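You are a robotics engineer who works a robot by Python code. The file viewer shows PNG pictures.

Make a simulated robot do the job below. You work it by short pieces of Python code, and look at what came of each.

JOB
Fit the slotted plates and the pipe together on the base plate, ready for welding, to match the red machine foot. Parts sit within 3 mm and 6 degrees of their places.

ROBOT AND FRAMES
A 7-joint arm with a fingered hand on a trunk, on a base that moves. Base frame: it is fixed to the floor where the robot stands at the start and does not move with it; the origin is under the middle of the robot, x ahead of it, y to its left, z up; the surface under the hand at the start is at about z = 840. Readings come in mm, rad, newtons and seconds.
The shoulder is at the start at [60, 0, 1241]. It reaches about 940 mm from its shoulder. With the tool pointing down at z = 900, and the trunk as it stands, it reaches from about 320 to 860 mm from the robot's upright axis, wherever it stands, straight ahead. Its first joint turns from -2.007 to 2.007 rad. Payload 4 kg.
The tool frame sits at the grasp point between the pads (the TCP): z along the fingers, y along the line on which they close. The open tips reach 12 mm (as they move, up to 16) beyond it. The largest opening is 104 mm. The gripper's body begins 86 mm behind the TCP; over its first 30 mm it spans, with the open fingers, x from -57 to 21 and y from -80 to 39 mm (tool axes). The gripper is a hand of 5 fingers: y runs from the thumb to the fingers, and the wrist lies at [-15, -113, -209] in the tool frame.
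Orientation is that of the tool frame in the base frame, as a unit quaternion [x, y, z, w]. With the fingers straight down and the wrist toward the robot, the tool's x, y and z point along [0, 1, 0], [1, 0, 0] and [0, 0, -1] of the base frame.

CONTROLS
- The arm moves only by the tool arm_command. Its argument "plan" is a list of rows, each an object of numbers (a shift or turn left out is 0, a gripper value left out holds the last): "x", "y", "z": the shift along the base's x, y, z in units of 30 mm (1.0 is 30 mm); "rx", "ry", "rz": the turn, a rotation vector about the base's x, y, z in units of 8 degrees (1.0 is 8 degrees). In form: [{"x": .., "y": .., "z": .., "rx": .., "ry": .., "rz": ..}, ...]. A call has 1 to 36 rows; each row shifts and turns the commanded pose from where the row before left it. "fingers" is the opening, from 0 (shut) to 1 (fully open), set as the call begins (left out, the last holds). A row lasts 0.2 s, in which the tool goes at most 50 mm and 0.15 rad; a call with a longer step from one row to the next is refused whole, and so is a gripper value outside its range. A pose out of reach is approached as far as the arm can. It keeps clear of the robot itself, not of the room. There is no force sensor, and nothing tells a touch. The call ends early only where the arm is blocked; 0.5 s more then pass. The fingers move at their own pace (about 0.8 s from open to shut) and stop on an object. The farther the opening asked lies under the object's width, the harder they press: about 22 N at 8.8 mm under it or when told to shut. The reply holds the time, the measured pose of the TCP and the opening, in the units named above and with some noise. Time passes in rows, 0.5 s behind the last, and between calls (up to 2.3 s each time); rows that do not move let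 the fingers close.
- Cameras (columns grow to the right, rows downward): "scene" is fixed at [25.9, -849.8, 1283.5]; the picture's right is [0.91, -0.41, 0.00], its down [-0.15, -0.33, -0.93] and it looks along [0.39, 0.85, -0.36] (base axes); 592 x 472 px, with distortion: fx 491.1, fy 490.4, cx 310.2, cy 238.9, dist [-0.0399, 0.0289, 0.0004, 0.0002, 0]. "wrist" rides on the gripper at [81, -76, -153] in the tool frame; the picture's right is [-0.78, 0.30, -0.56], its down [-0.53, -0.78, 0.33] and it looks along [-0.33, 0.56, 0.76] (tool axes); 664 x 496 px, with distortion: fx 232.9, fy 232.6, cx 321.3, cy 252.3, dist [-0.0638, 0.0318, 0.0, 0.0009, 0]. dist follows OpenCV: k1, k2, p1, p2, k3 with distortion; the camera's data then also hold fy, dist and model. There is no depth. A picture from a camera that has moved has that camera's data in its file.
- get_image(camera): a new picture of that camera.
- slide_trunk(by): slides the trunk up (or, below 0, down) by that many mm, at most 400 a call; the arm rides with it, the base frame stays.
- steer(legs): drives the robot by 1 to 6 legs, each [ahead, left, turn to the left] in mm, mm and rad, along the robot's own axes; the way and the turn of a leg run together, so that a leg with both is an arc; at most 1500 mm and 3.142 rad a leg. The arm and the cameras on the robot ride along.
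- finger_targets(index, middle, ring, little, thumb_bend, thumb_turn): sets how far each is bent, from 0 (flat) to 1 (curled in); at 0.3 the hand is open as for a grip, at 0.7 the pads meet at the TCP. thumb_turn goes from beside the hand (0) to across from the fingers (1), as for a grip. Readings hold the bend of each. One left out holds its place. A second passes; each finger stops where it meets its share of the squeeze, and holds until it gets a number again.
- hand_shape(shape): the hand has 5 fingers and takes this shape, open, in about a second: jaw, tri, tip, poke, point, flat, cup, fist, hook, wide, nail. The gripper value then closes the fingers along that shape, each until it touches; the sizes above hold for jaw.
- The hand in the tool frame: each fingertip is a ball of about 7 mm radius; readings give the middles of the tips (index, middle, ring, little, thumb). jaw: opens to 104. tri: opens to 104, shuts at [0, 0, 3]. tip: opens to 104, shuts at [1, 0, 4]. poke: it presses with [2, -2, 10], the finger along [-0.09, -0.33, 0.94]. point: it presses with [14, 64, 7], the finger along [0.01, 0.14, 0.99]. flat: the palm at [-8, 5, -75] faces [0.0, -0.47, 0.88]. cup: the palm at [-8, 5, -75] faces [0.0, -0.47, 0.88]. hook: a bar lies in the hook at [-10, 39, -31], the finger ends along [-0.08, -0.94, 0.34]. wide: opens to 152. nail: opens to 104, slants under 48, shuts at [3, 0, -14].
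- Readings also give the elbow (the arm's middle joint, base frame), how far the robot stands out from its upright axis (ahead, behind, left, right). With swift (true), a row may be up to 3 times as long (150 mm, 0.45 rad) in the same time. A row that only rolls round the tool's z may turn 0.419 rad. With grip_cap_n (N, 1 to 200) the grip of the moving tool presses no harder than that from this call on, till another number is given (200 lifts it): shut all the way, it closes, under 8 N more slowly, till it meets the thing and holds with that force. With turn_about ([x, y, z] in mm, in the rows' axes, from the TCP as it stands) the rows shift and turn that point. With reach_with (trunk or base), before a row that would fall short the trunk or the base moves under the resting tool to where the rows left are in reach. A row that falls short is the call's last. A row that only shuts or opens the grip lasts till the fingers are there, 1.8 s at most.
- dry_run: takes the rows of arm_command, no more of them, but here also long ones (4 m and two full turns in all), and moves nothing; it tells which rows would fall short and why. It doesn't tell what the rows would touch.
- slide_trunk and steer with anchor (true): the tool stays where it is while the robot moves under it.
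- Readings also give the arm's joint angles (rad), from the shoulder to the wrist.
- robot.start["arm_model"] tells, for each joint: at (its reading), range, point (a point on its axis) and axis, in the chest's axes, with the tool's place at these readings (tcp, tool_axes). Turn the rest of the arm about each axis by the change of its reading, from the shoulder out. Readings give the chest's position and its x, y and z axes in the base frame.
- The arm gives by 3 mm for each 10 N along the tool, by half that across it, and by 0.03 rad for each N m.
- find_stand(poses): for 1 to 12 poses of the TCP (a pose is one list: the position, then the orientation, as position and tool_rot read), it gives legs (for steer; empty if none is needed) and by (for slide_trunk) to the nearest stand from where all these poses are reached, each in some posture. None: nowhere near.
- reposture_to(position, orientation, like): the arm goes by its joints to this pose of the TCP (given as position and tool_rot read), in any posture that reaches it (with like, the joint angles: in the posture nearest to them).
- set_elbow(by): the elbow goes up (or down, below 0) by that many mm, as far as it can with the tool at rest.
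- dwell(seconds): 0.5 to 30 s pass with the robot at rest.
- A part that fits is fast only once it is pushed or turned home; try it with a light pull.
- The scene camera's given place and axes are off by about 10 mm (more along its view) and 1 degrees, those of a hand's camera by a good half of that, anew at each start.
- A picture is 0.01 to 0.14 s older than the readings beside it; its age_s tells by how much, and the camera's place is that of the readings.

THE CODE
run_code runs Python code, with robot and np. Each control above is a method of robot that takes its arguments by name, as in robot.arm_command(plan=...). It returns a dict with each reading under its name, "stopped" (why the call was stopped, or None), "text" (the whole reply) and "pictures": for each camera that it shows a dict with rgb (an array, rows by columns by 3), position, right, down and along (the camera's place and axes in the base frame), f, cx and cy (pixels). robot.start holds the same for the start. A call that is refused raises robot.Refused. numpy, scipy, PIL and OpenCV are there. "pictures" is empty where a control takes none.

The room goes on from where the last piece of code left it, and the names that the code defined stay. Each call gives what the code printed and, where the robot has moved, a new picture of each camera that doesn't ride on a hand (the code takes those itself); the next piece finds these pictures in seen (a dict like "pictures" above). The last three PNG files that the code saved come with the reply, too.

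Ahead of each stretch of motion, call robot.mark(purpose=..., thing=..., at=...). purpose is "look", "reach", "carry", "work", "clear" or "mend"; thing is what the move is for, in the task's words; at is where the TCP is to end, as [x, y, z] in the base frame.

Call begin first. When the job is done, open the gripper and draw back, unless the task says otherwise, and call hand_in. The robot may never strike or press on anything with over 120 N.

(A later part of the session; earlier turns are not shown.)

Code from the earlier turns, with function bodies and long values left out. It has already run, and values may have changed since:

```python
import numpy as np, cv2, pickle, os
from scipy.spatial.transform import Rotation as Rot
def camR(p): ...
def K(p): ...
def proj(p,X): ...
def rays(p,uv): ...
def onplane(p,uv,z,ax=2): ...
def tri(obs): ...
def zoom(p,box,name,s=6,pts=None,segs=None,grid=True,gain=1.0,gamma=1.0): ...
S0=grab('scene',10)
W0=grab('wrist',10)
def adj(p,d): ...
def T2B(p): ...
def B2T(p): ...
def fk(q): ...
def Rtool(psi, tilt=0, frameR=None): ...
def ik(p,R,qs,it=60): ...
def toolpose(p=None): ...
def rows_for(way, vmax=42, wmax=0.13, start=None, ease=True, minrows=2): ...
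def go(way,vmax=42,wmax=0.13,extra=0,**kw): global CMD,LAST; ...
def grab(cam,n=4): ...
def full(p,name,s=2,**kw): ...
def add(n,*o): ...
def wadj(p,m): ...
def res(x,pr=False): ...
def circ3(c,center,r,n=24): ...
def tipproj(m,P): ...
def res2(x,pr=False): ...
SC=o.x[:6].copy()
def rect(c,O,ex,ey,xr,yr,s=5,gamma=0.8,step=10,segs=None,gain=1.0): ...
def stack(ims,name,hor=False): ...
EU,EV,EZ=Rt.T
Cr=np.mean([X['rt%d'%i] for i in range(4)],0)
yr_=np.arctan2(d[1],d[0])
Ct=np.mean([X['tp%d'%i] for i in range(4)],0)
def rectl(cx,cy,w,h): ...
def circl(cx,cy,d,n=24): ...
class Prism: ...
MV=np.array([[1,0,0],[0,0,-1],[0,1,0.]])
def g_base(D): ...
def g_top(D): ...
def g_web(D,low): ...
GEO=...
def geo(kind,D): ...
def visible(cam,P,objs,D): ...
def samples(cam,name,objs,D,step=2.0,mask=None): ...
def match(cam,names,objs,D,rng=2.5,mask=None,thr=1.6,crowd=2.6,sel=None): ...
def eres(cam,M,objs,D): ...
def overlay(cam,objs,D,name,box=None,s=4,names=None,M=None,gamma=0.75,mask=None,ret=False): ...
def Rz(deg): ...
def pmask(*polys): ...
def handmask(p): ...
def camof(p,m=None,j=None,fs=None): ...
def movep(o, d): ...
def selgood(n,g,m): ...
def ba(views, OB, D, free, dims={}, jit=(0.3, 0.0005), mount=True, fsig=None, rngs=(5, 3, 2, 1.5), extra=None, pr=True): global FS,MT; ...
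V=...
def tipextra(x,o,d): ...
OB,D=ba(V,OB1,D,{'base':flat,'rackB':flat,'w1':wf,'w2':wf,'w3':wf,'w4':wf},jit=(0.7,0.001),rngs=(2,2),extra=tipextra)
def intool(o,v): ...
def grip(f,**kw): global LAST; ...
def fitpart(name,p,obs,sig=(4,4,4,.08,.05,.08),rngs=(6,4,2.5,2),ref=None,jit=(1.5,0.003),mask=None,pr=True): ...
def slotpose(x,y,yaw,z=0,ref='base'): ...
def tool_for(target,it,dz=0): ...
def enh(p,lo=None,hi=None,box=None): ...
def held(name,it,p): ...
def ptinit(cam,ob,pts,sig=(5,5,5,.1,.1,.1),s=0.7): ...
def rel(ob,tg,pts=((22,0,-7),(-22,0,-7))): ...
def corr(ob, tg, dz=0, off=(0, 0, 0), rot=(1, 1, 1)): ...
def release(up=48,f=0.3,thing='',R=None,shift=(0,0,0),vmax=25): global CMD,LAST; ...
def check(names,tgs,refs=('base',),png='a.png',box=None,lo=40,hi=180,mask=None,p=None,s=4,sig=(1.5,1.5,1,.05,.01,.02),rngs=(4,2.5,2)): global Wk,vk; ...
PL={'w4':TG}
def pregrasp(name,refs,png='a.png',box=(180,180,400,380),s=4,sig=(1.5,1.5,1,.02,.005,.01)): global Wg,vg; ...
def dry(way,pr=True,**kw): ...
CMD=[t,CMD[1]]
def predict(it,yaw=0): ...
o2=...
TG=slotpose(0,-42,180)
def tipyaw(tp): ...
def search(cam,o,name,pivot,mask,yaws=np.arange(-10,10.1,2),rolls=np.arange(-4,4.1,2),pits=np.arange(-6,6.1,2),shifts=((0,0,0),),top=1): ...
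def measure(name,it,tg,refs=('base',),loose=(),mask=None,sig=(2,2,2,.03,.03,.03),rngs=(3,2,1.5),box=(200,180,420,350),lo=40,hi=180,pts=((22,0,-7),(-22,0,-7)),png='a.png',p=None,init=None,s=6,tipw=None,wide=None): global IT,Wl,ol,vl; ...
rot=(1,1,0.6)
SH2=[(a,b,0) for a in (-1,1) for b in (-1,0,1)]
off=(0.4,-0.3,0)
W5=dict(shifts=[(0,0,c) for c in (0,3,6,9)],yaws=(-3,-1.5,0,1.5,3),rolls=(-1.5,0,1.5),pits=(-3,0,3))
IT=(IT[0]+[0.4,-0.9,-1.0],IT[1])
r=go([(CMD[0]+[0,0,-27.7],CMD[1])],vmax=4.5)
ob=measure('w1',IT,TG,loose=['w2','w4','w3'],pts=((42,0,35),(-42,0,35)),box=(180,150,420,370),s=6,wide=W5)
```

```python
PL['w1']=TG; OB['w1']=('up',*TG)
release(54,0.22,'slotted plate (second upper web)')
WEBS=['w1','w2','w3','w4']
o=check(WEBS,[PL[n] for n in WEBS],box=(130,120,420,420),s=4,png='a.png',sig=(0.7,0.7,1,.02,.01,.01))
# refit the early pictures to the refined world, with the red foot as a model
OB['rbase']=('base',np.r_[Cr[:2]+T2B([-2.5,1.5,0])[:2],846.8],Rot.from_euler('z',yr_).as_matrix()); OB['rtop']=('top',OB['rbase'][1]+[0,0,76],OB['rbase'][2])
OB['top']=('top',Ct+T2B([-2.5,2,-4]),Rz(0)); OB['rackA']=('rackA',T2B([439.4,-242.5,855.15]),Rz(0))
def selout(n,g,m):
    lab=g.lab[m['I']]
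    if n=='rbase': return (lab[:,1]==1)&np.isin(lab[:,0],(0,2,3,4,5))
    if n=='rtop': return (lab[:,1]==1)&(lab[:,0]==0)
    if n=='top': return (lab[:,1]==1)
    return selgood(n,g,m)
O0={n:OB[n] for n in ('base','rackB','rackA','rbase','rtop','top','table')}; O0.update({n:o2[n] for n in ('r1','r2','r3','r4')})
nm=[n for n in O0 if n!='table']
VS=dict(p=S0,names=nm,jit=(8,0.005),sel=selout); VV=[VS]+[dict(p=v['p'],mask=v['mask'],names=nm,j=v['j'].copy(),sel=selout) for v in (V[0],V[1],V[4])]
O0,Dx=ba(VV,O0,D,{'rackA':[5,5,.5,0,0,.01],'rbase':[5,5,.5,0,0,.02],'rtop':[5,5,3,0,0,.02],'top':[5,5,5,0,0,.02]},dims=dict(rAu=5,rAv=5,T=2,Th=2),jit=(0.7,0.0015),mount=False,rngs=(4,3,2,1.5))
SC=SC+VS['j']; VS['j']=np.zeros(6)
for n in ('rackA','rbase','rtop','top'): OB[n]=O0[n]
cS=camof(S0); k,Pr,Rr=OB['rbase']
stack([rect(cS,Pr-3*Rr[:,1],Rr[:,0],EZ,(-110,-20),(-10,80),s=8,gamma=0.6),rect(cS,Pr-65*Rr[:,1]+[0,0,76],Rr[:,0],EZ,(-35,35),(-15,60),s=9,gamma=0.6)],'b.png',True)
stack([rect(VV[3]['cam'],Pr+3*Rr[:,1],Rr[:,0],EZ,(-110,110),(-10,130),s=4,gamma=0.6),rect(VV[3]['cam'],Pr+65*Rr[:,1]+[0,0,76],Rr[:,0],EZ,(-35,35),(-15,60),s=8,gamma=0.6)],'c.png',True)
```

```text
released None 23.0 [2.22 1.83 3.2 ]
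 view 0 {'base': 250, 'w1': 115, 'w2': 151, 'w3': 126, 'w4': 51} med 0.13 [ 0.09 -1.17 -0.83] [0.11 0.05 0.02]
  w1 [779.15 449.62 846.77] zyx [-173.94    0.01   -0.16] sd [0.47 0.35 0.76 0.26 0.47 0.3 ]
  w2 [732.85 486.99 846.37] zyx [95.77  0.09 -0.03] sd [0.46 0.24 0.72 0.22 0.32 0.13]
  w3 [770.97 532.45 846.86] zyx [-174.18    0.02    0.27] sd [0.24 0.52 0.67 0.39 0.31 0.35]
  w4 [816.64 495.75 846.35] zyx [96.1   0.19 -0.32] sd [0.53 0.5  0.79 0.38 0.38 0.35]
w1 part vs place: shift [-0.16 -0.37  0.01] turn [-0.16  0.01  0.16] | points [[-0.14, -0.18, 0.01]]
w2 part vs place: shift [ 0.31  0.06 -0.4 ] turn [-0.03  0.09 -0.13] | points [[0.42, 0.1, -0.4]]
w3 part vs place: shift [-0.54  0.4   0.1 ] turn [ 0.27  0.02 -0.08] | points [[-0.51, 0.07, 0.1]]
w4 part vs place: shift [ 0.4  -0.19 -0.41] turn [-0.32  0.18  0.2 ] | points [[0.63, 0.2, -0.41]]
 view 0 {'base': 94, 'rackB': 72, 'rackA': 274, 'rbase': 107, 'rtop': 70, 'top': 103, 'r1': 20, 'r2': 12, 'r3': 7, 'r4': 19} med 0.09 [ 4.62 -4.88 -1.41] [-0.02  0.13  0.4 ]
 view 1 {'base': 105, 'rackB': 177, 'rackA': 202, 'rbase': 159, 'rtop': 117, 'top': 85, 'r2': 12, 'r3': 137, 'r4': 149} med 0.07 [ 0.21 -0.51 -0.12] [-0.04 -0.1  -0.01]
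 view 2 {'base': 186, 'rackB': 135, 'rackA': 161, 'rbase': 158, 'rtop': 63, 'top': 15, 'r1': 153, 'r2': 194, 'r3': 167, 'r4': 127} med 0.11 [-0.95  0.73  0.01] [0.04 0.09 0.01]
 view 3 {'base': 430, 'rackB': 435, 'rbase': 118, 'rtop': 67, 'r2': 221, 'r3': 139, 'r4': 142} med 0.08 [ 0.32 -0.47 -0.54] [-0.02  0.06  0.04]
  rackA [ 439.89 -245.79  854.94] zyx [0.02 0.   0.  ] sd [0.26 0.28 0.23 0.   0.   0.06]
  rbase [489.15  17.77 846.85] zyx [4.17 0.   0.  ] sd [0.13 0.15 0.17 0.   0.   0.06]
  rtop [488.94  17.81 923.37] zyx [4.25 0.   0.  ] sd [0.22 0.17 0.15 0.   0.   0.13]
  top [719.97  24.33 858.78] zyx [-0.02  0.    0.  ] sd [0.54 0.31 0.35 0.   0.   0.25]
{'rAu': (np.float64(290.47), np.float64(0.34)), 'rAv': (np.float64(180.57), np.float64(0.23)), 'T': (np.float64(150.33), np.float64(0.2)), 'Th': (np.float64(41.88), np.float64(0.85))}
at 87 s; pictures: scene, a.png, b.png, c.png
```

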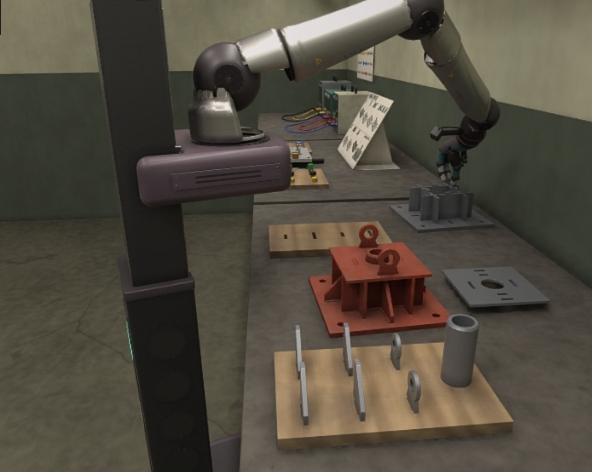

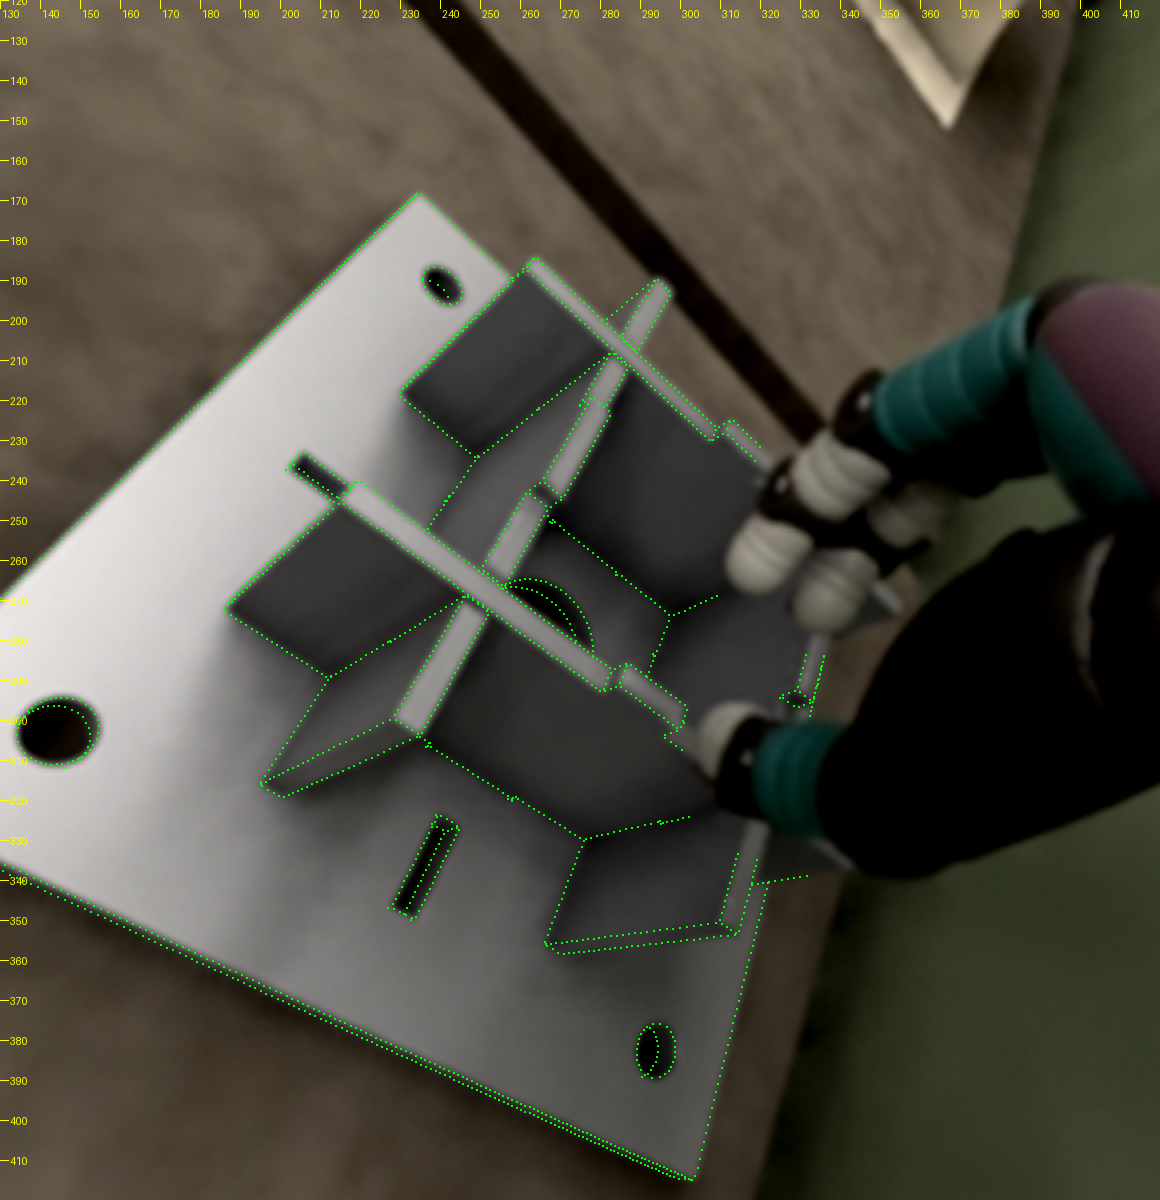

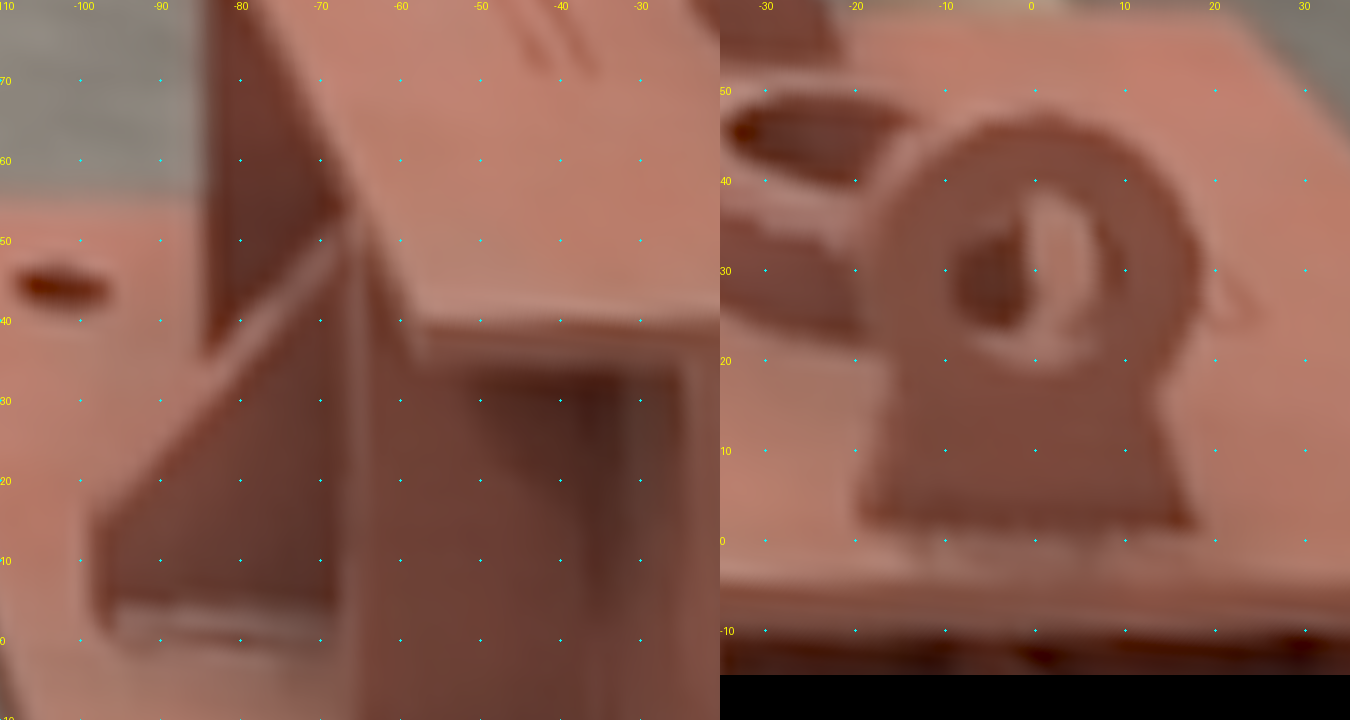

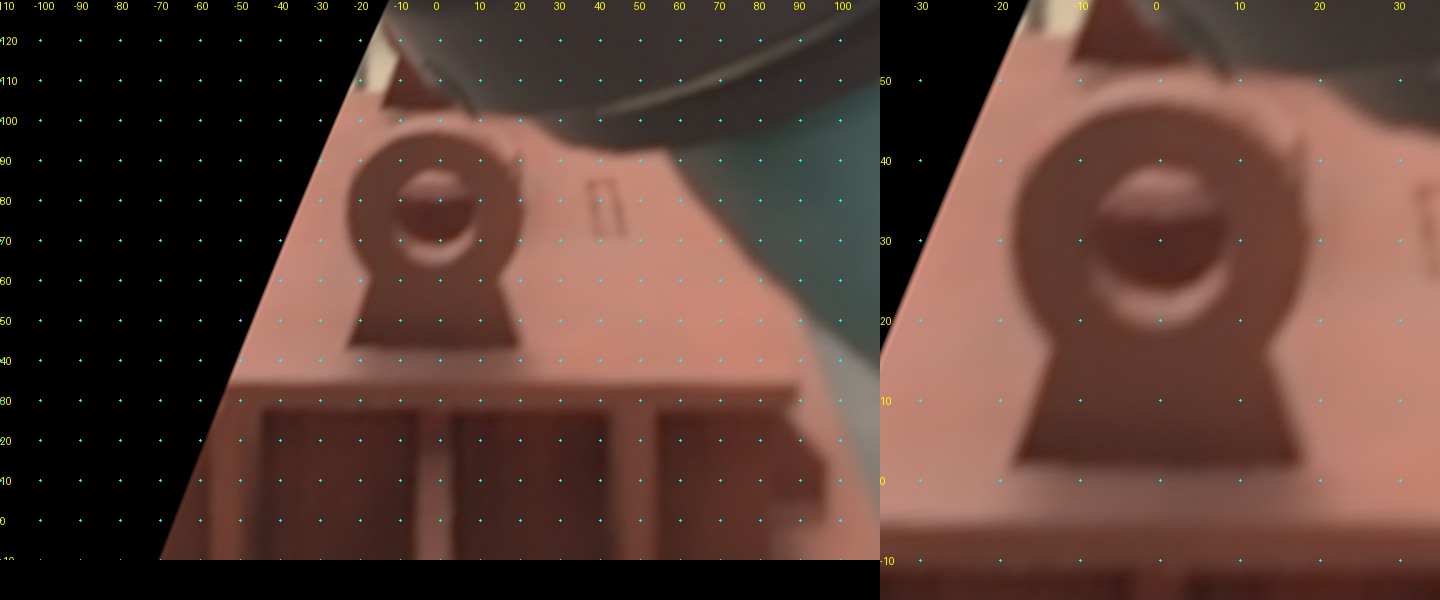

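```python
def g_gus(D):
    l=D['gL']/2; t=D['gtab']/2; b=-D['gd']
    return Prism([[(-l,0),(-t,0),(-t,b),(t,b),(t,0),(l,0),(l,D['gH']),(l-D['gtop'],D['gH']),(-l,D['gtoe'])]],-D['t']/2,D['t']/2,MV)
def g_lug(D):
    r=D['lR'];h=D['lh'];w=D['lw']/2;t=D['ltab']/2;b=-D['ld']; a0=np.radians(-43); a=np.linspace(a0,np.pi-a0,21)
    return Prism([[(-w,0),(-t,0),(-t,b),(t,b),(t,0),(w,0)]+list(zip(r*np.cos(a),h+r*np.sin(a))),circl(0,h,D['lD'],20)],-D['t']/2,D['t']/2,MV)
GEO['gus']=g_gus; GEO['lug']=g_lug
D.update(gL=52,gtab=24,gd=7.8,gH=58,gtop=15,gtoe=12,lR=18.5,lh=28.5,lw=37,ltab=22,ld=6,lD=19)
zA=OB['rackA'][1][2]
for n,u,v in (('g1',335,-200.8),('g2',335,-290.8),('g3',405,-200.8),('g4',405,-290.8)): OB[n]=('gus',T2B([u,v,zA]),Rz(90))
for n,u,v in (('l1',475,-200.8),('l2',475,-290.8)): OB[n]=('lug',T2B([u,v,zA]),Rz(90))
SM=['g1','g2','g3','g4','l1','l2']; O1={n:OB[n] for n in SM+['rackA']}
VV2=[dict(p=v['p'],mask=v.get('mask'),names=SM+['rackA'],j=v['j'].copy(),jit=(1,0.001)) for v in VV[:3]]
O1,Dx=ba(VV2,O1,D,{n:[2,1.5,.1,0.01,0,.01] for n in SM},dims=dict(gL=2,gH=5,gtop=4,gtoe=2,lR=.5,lh=1),mount=False,rngs=(3,2.5,2,1.5))
overlay(VV2[0]['cam'],O1,Dx,'a.png',box=(280,310,440,435),s=8,names=SM); overlay(VV2[1]['cam'],O1,Dx,'b.png',box=(170,295,310,445),s=7,names=SM); overlay(VV2[2]['cam'],O1,Dx,'c.png',box=(335,390,440,496),s=8,names=SM)
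```

```text
view 0 {'g1': 7, 'g2': 22, 'g3': 33, 'g4': 53, 'l1': 18, 'l2': 22, 'rackA': 257} med 0.10 [ 0.25  0.84 -0.56] [-0.01 -0.01  0.01]
 view 1 {'g1': 26, 'g2': 28, 'g3': 18, 'g4': 15, 'l1': 6, 'rackA': 202} med 0.08 [ 0.91 -0.9  -0.7 ] [-0.01 -0.03 -0.02]
 view 2 {'g3': 25, 'g4': 27, 'l1': 5, 'l2': 9, 'rackA': 145} med 0.09 [-0.84 -0.43 -1.05] [ 0.04  0.03 -0.03]
  g1 [ 335.82 -200.81  854.94] zyx [89.9  -0.   -0.04] sd [1.95 0.33 0.1  0.42 0.   0.47]
  g2 [ 335.97 -290.93  854.94] zyx [90.    0.   -0.04] sd [1.86 0.28 0.1  0.4  0.   0.43]
  g3 [ 405.48 -200.81  854.94] zyx [89.87  0.    0.06] sd [1.27 0.35 0.1  0.46 0.   0.46]
  g4 [ 405.75 -290.77  854.94] zyx [89.99 -0.   -0.24] sd [1.07 0.31 0.1  0.43 0.   0.42]
  l1 [ 475.62 -201.    854.94] zyx [90.04 -0.    0.07] sd [1.26 0.48 0.1  0.53 0.   0.55]
  l2 [ 475.58 -291.46  854.94] zyx [90.01 -0.    0.04] sd [1.04 0.43 0.1  0.52 0.   0.53]
{'gL': (np.float64(51.69), np.float64(1.57)), 'gH': (np.float64(57.22), np.float64(2.16)), 'gtop': (np.float64(14.99), np.float64(2.16)), 'gtoe': (np.float64(11.91), np.float64(1.72)), 'lR': (np.float64(18.49), np.float64(0.45)), 'lh': (np.float64(28.61), np.float64(0.81))}
at 87 s; pictures: a.png, b.png, c.png
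```

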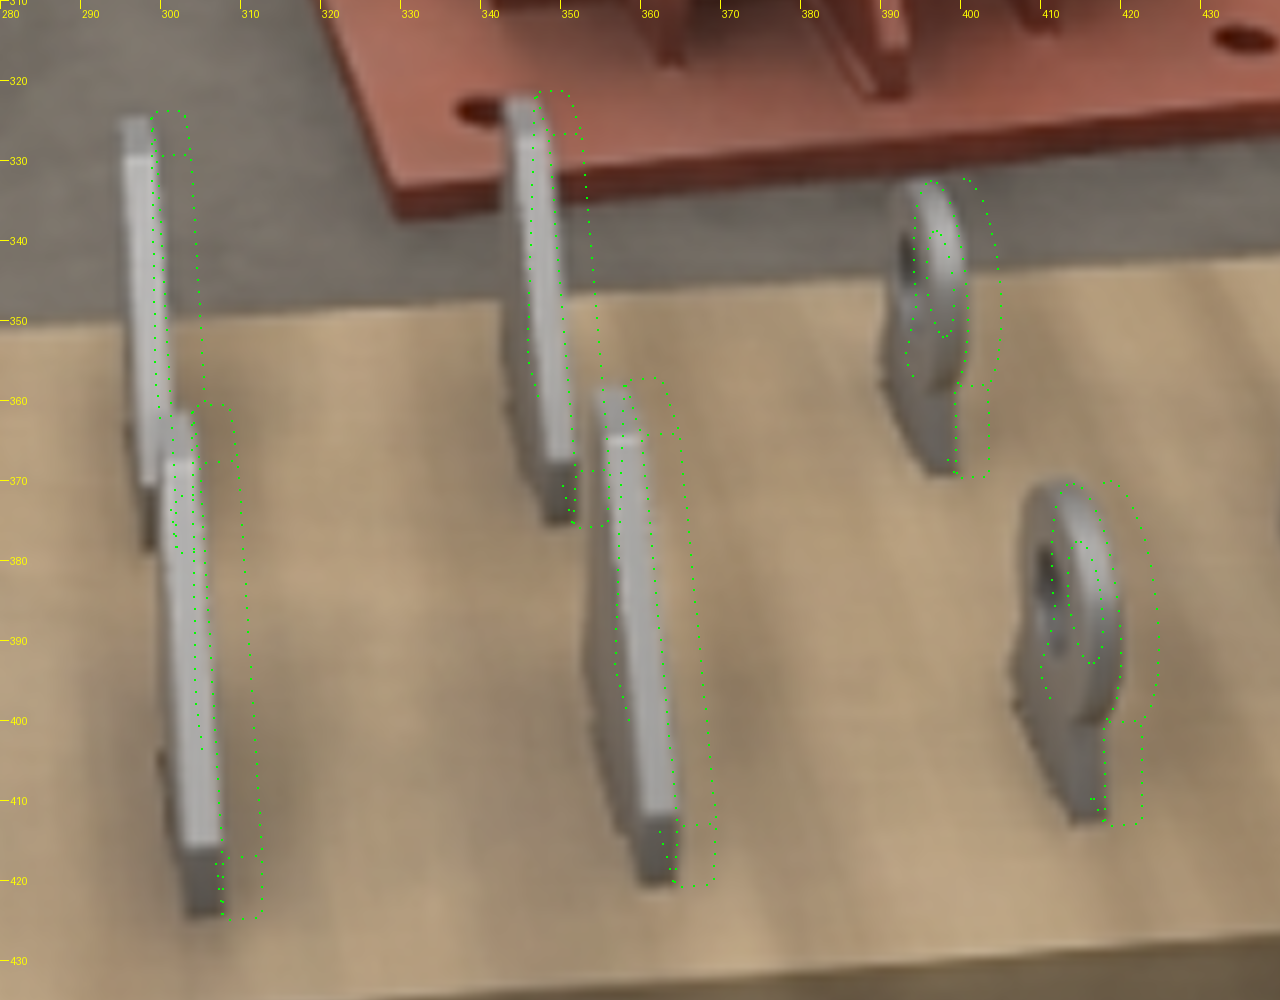

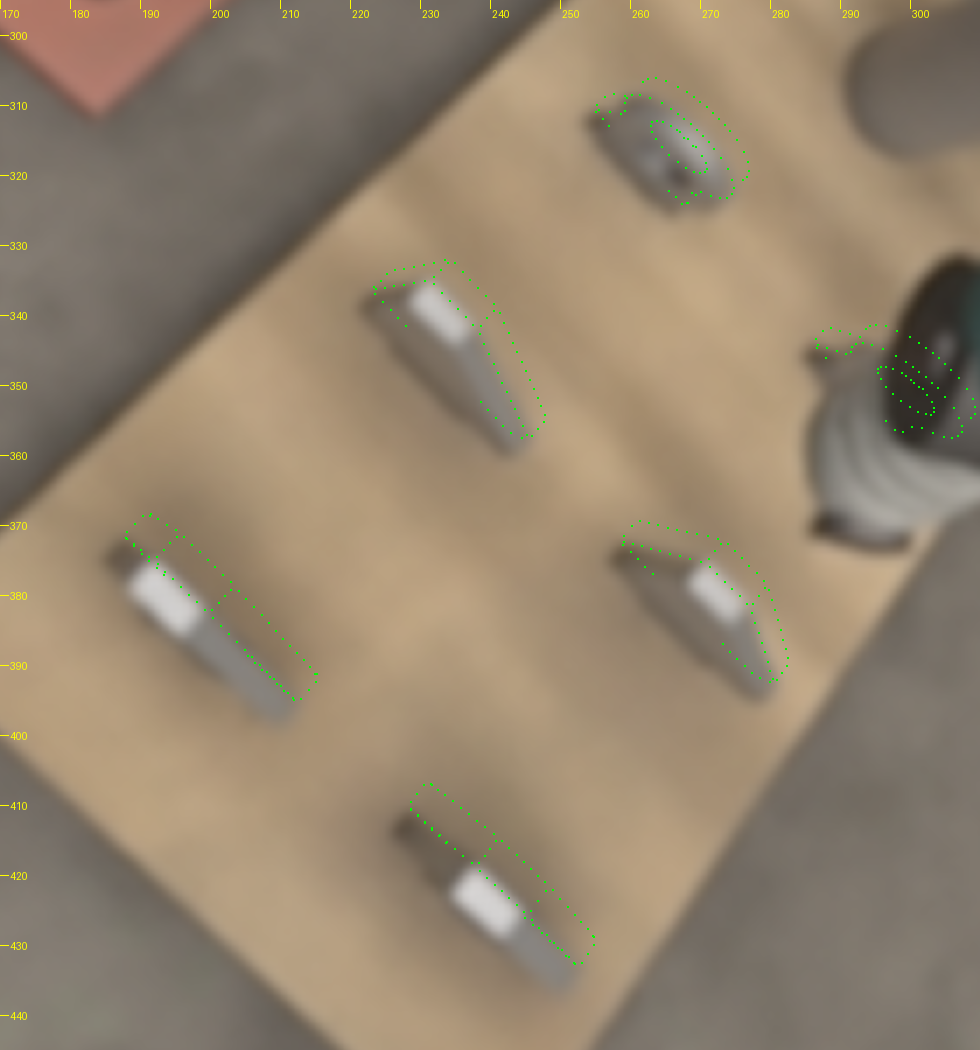

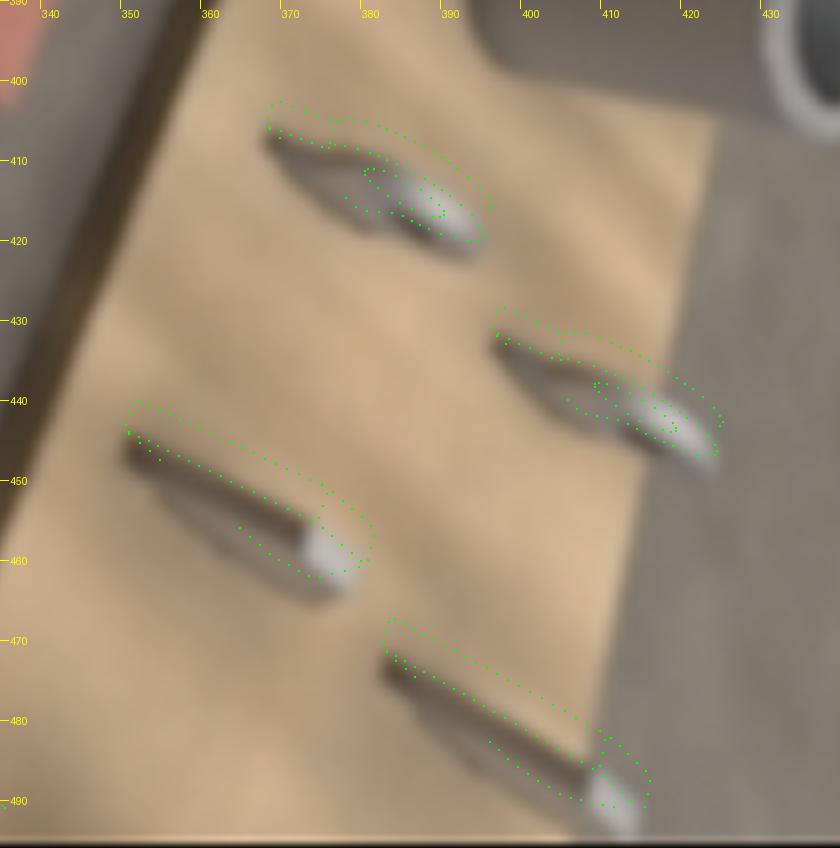

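```python
O1={n:(OB[n][0],OB[n][1]+T2B([-5.3,0,0]),OB[n][2]) for n in SM}; O1['rackA']=OB['rackA']
O1,Dx=ba(VV2,O1,D,{n:[2,1.5,.1,0.01,0,.01] for n in SM},dims=dict(gL=2,gH=5,gtop=4,gtoe=2,lR=.5,lh=1),mount=False,rngs=(2.5,2,1.5,1.5))
overlay(VV2[0]['cam'],O1,Dx,'a.png',box=(280,310,440,435),s=7,names=SM); overlay(VV2[1]['cam'],O1,Dx,'b.png',box=(170,295,310,445),s=6,names=SM)
```

```text
view 0 {'g1': 22, 'g2': 34, 'g3': 38, 'g4': 58, 'l1': 22, 'l2': 32, 'rackA': 258} med 0.10 [ 0.28  0.81 -0.55] [-0.01 -0.01  0.02]
 view 1 {'g1': 32, 'g2': 32, 'g3': 22, 'g4': 21, 'l1': 18, 'rackA': 202} med 0.08 [ 0.93 -0.89 -0.61] [-0.01 -0.04 -0.02]
 view 2 {'g3': 26, 'g4': 27, 'l1': 14, 'l2': 14, 'rackA': 149} med 0.10 [-0.81 -0.48 -1.08] [ 0.05  0.02 -0.03]
  g1 [ 329.74 -200.88  854.94] zyx [89.82  0.    0.14] sd [0.94 0.3  0.1  0.39 0.   0.43]
  g2 [ 329.87 -290.84  854.94] zyx [89.95 -0.   -0.01] sd [1.03 0.23 0.1  0.35 0.   0.37]
  g3 [ 399.91 -201.06  854.94] zyx [89.99 -0.   -0.03] sd [1.1  0.27 0.1  0.39 0.   0.39]
  g4 [ 399.9  -291.    854.94] zyx [89.9  -0.   -0.07] sd [0.88 0.24 0.1  0.36 0.   0.37]
  l1 [ 469.8  -200.91  854.94] zyx [89.99  0.    0.04] sd [0.68 0.33 0.1  0.47 0.   0.51]
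  l2 [ 469.83 -291.15  854.94] zyx [90.05  0.   -0.04] sd [0.81 0.34 0.1  0.46 0.   0.49]
{'gL': (np.float64(51.93), np.float64(1.33)), 'gH': (np.float64(55.85), np.float64(1.62)), 'gtop': (np.float64(14.05), np.float64(0.92)), 'gtoe': (np.float64(12.15), np.float64(1.65)), 'lR': (np.float64(18.35), np.float64(0.39)), 'lh': (np.float64(28.14), np.float64(0.64))}
at 87 s; pictures: a.png, b.png
```

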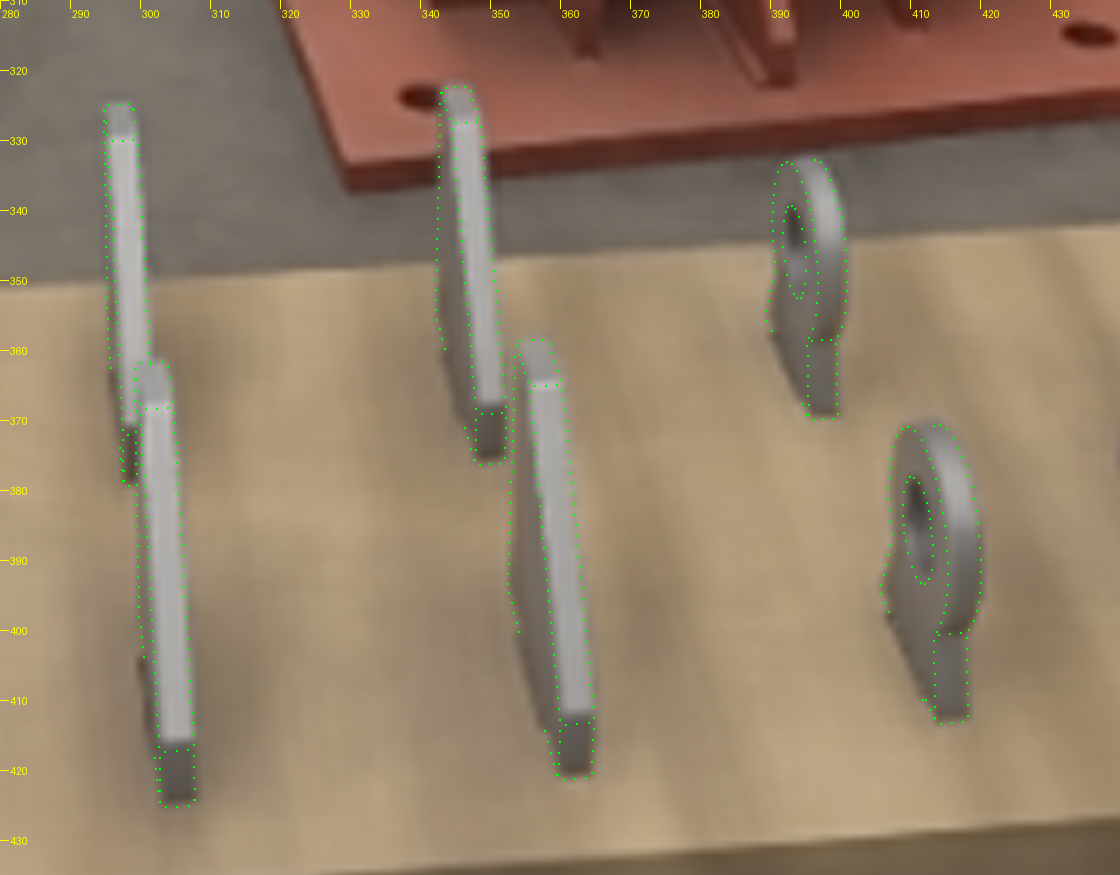

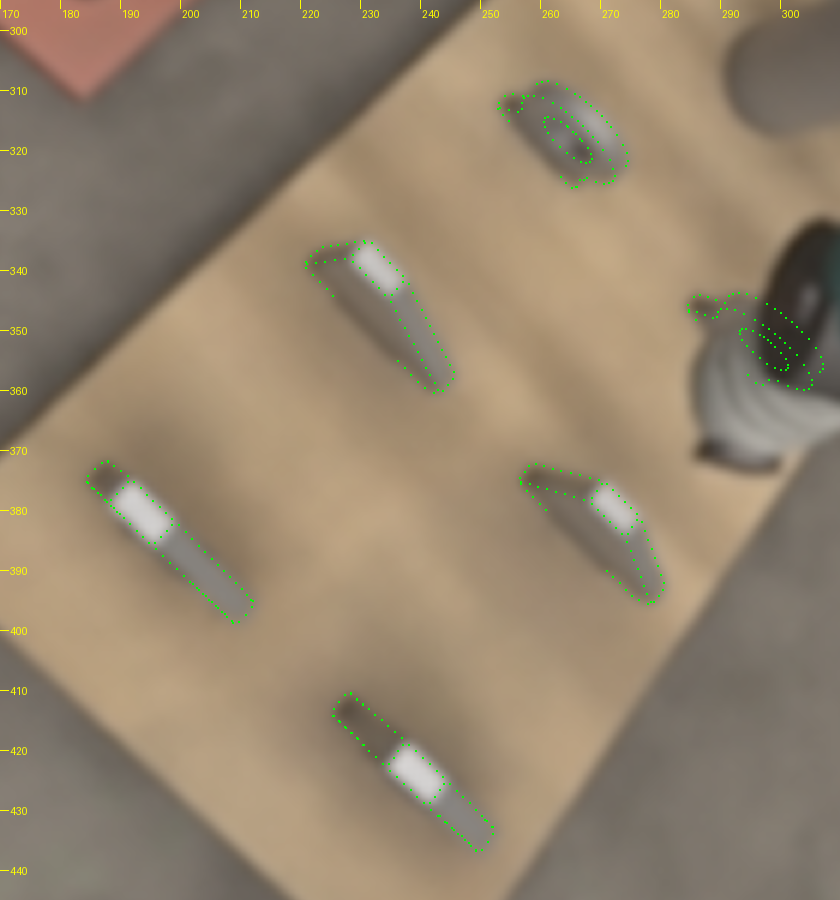

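```python
D.update(gL=52,gH=56,gtop=14,gtoe=13.5,lR=18.4,lh=28.2)
for n in SM: OB[n]=O1[n]
t,R=intool(OB['w1'],vk)[2:]; print(B2T(t-CMD[0])); CMD=[t,CMD[1]]
def gpt(name,x,z): k,p,R=OB[name]; return p+R@np.array([x,0,z])
Rg=Rtool(0,20); g=gpt('g2',12,47)-Rg@np.array([1,-1,4.])
way=[(T2B([740,380,1000]),Rtool(85,-2)),(T2B([530,20,1030]),Rtool(25,10)),(g+T2B([25,35,70]),Rtool(2,20)),(g+[0,0,32],Rg)]
if dry(way):
    robot.mark(purpose='reach',thing='slotted plate (first gusset)',at=g.round().tolist())
    r=robot.hand_shape(shape='tip'); print(r['fingertips'],r['bend'])
    r=go(way,fingers=0.2); print(r['fingertips'],r['bend'])
    Wp=grab('wrist',4); Sp=grab('scene',6); full(Wp,'a.png',s=2,gamma=0.8)
    t,R=toolpose(Wp); rect(camof(Sp),t,R[:,1],-R[:,2],(-110,90),(-30,170),s=5,gamma=0.7).save('b.png')
```

```text
[2.18 0.91 2.52]
23 every row is in reach
[[0.9, 57.0, 2.4], [-8.3, -2.8, -42.8], [-25.0, -7.0, -56.4], [-36.3, -7.9, -61.8], [-0.3, -57.6, 1.5]] [0.31, 0.91, 0.95, 0.96, 0.35, 0.98]
rows 23 stopped None | err [-1.42 -1.95 -1.77] [ 0.02 -0.21  0.1 ] | at [ 329.45 -283.09  935.59] grip 19.8 q [1.733, 1.016, -0.265, 1.628, 0.972, 1.171, -2.176]
[[-0.6, 16.5, 3.1], [-9.0, -3.2, -47.1], [-25.0, -7.0, -56.4], [-37.1, -7.7, -60.7], [-0.4, -18.3, 3.3]] [0.62, 0.93, 0.95, 0.96, 0.62, 1.0]
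at 94 s; pictures: scene, a.png, b.png
```

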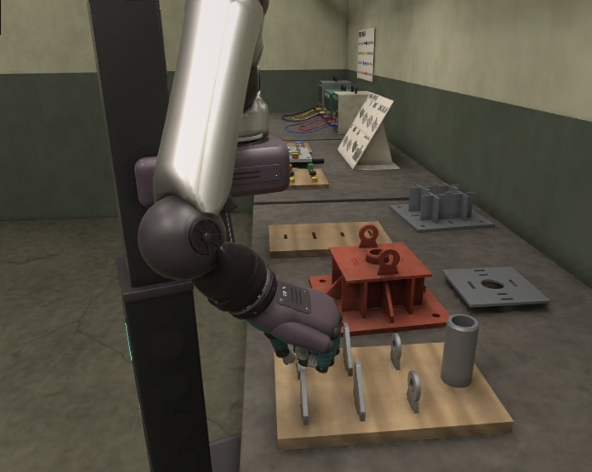

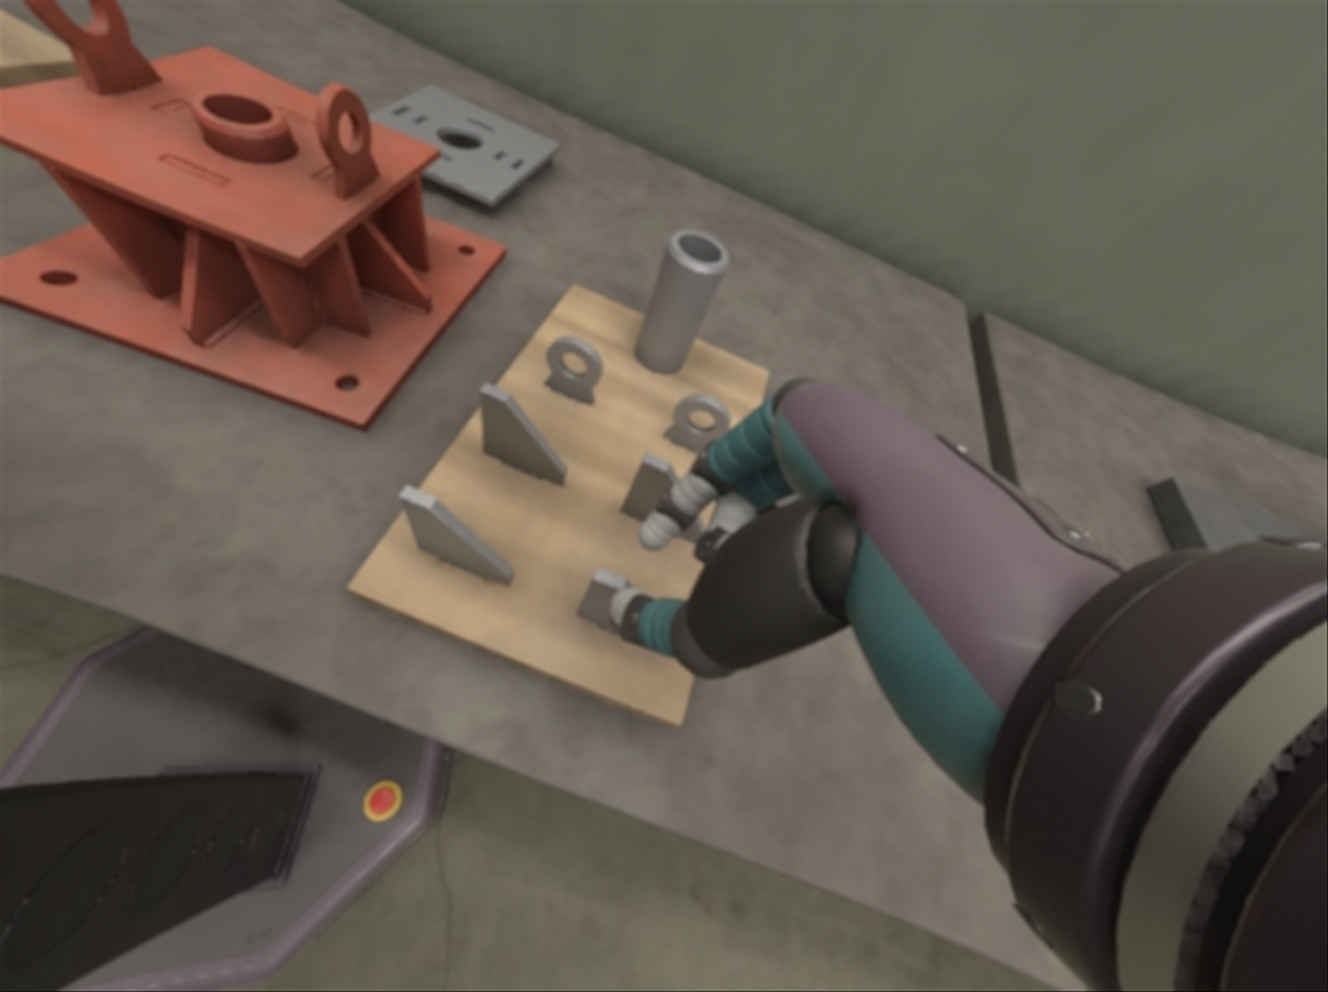

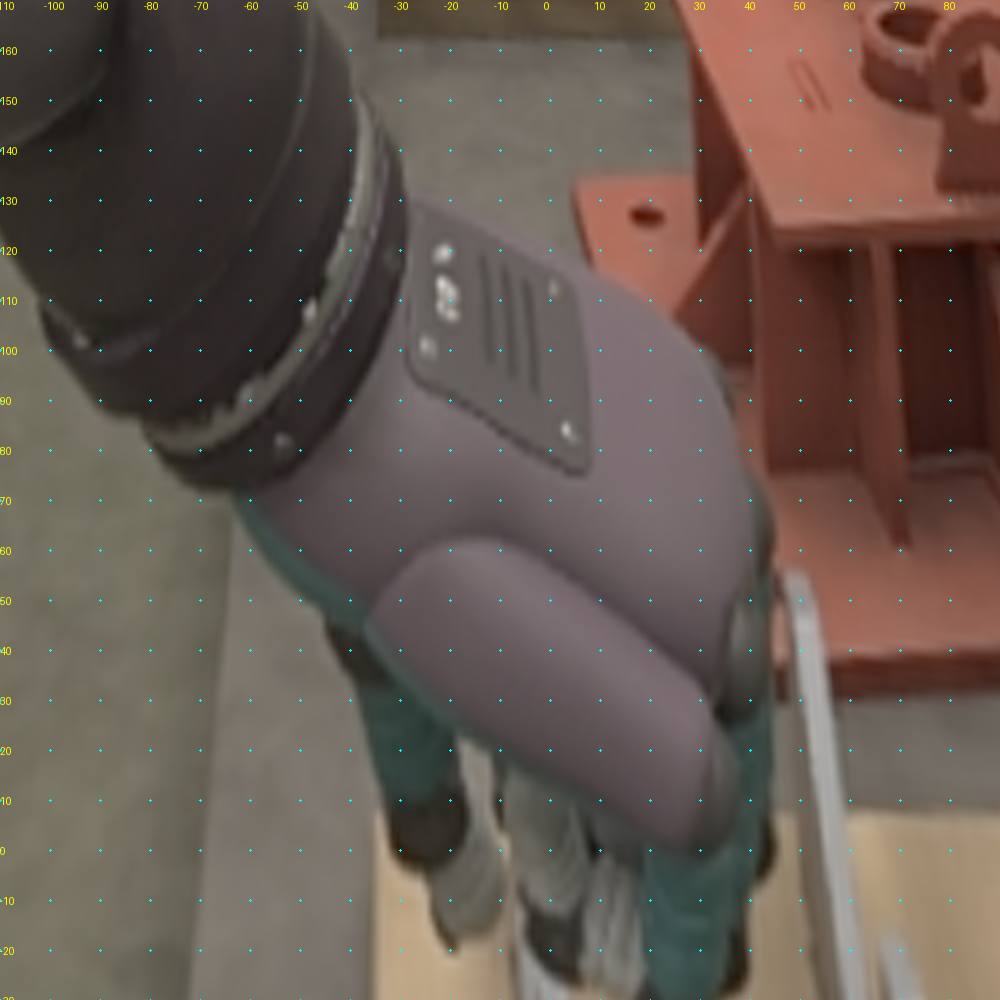

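```python
def toolray(uv,x=None,ax=0):
    c=camof(W0); t,R=toolpose(W0); d=rays(c,uv)@R; o=(c['position']-t)@R
    return o+d*((x-o[ax])/d[:,ax])[:,None]
print('tri shut: index DIP,PIP dots',toolray([(320.5,254),(343,232)],17.5),'thumb IP',toolray([(320,296)],8.5))
print('thumb outline (x=0):',toolray([(313,305),(322,311),(335,317),(345,327),(358,330),(390,322),(420,314)],0))
print('index outline (x=10):',toolray([(316,250),(323,243),(333,232),(343,222),(365,209),(385,197),(400,189)],10))
t,R=toolpose(W0); rect(camof(S0),t+5*R[:,0],R[:,1],-R[:,2],(-110,90),(-30,170),s=5,gamma=0.7).save('b.png')
zoom(Wp,(270,180,440,360),'a.png',s=7,gamma=0.7)
```

```text
tri shut: index DIP,PIP dots [[ 17.5   13.5  -10.5 ]
 [ 17.5   24.12 -33.27]] thumb IP [[  8.5  -18.52 -14.96]]
thumb outline (x=0): [[  0.   -17.36   7.39]
 [  0.   -24.67  -8.94]
 [  0.   -31.27 -27.01]
 [  0.   -38.85 -39.82]
 [  0.   -41.42 -51.49]
 [  0.   -39.06 -72.34]
 [  0.   -37.15 -87.85]]
index outline (x=10): [[ 10.    35.34  19.51]
 [ 10.    39.54  10.36]
 [ 10.    46.82  -1.31]
 [ 10.    52.2  -13.09]
 [ 10.    49.83 -40.54]
 [ 10.    48.34 -60.71]
 [ 10.    46.23 -73.8 ]]
at 94 s; pictures: b.png, a.png
```

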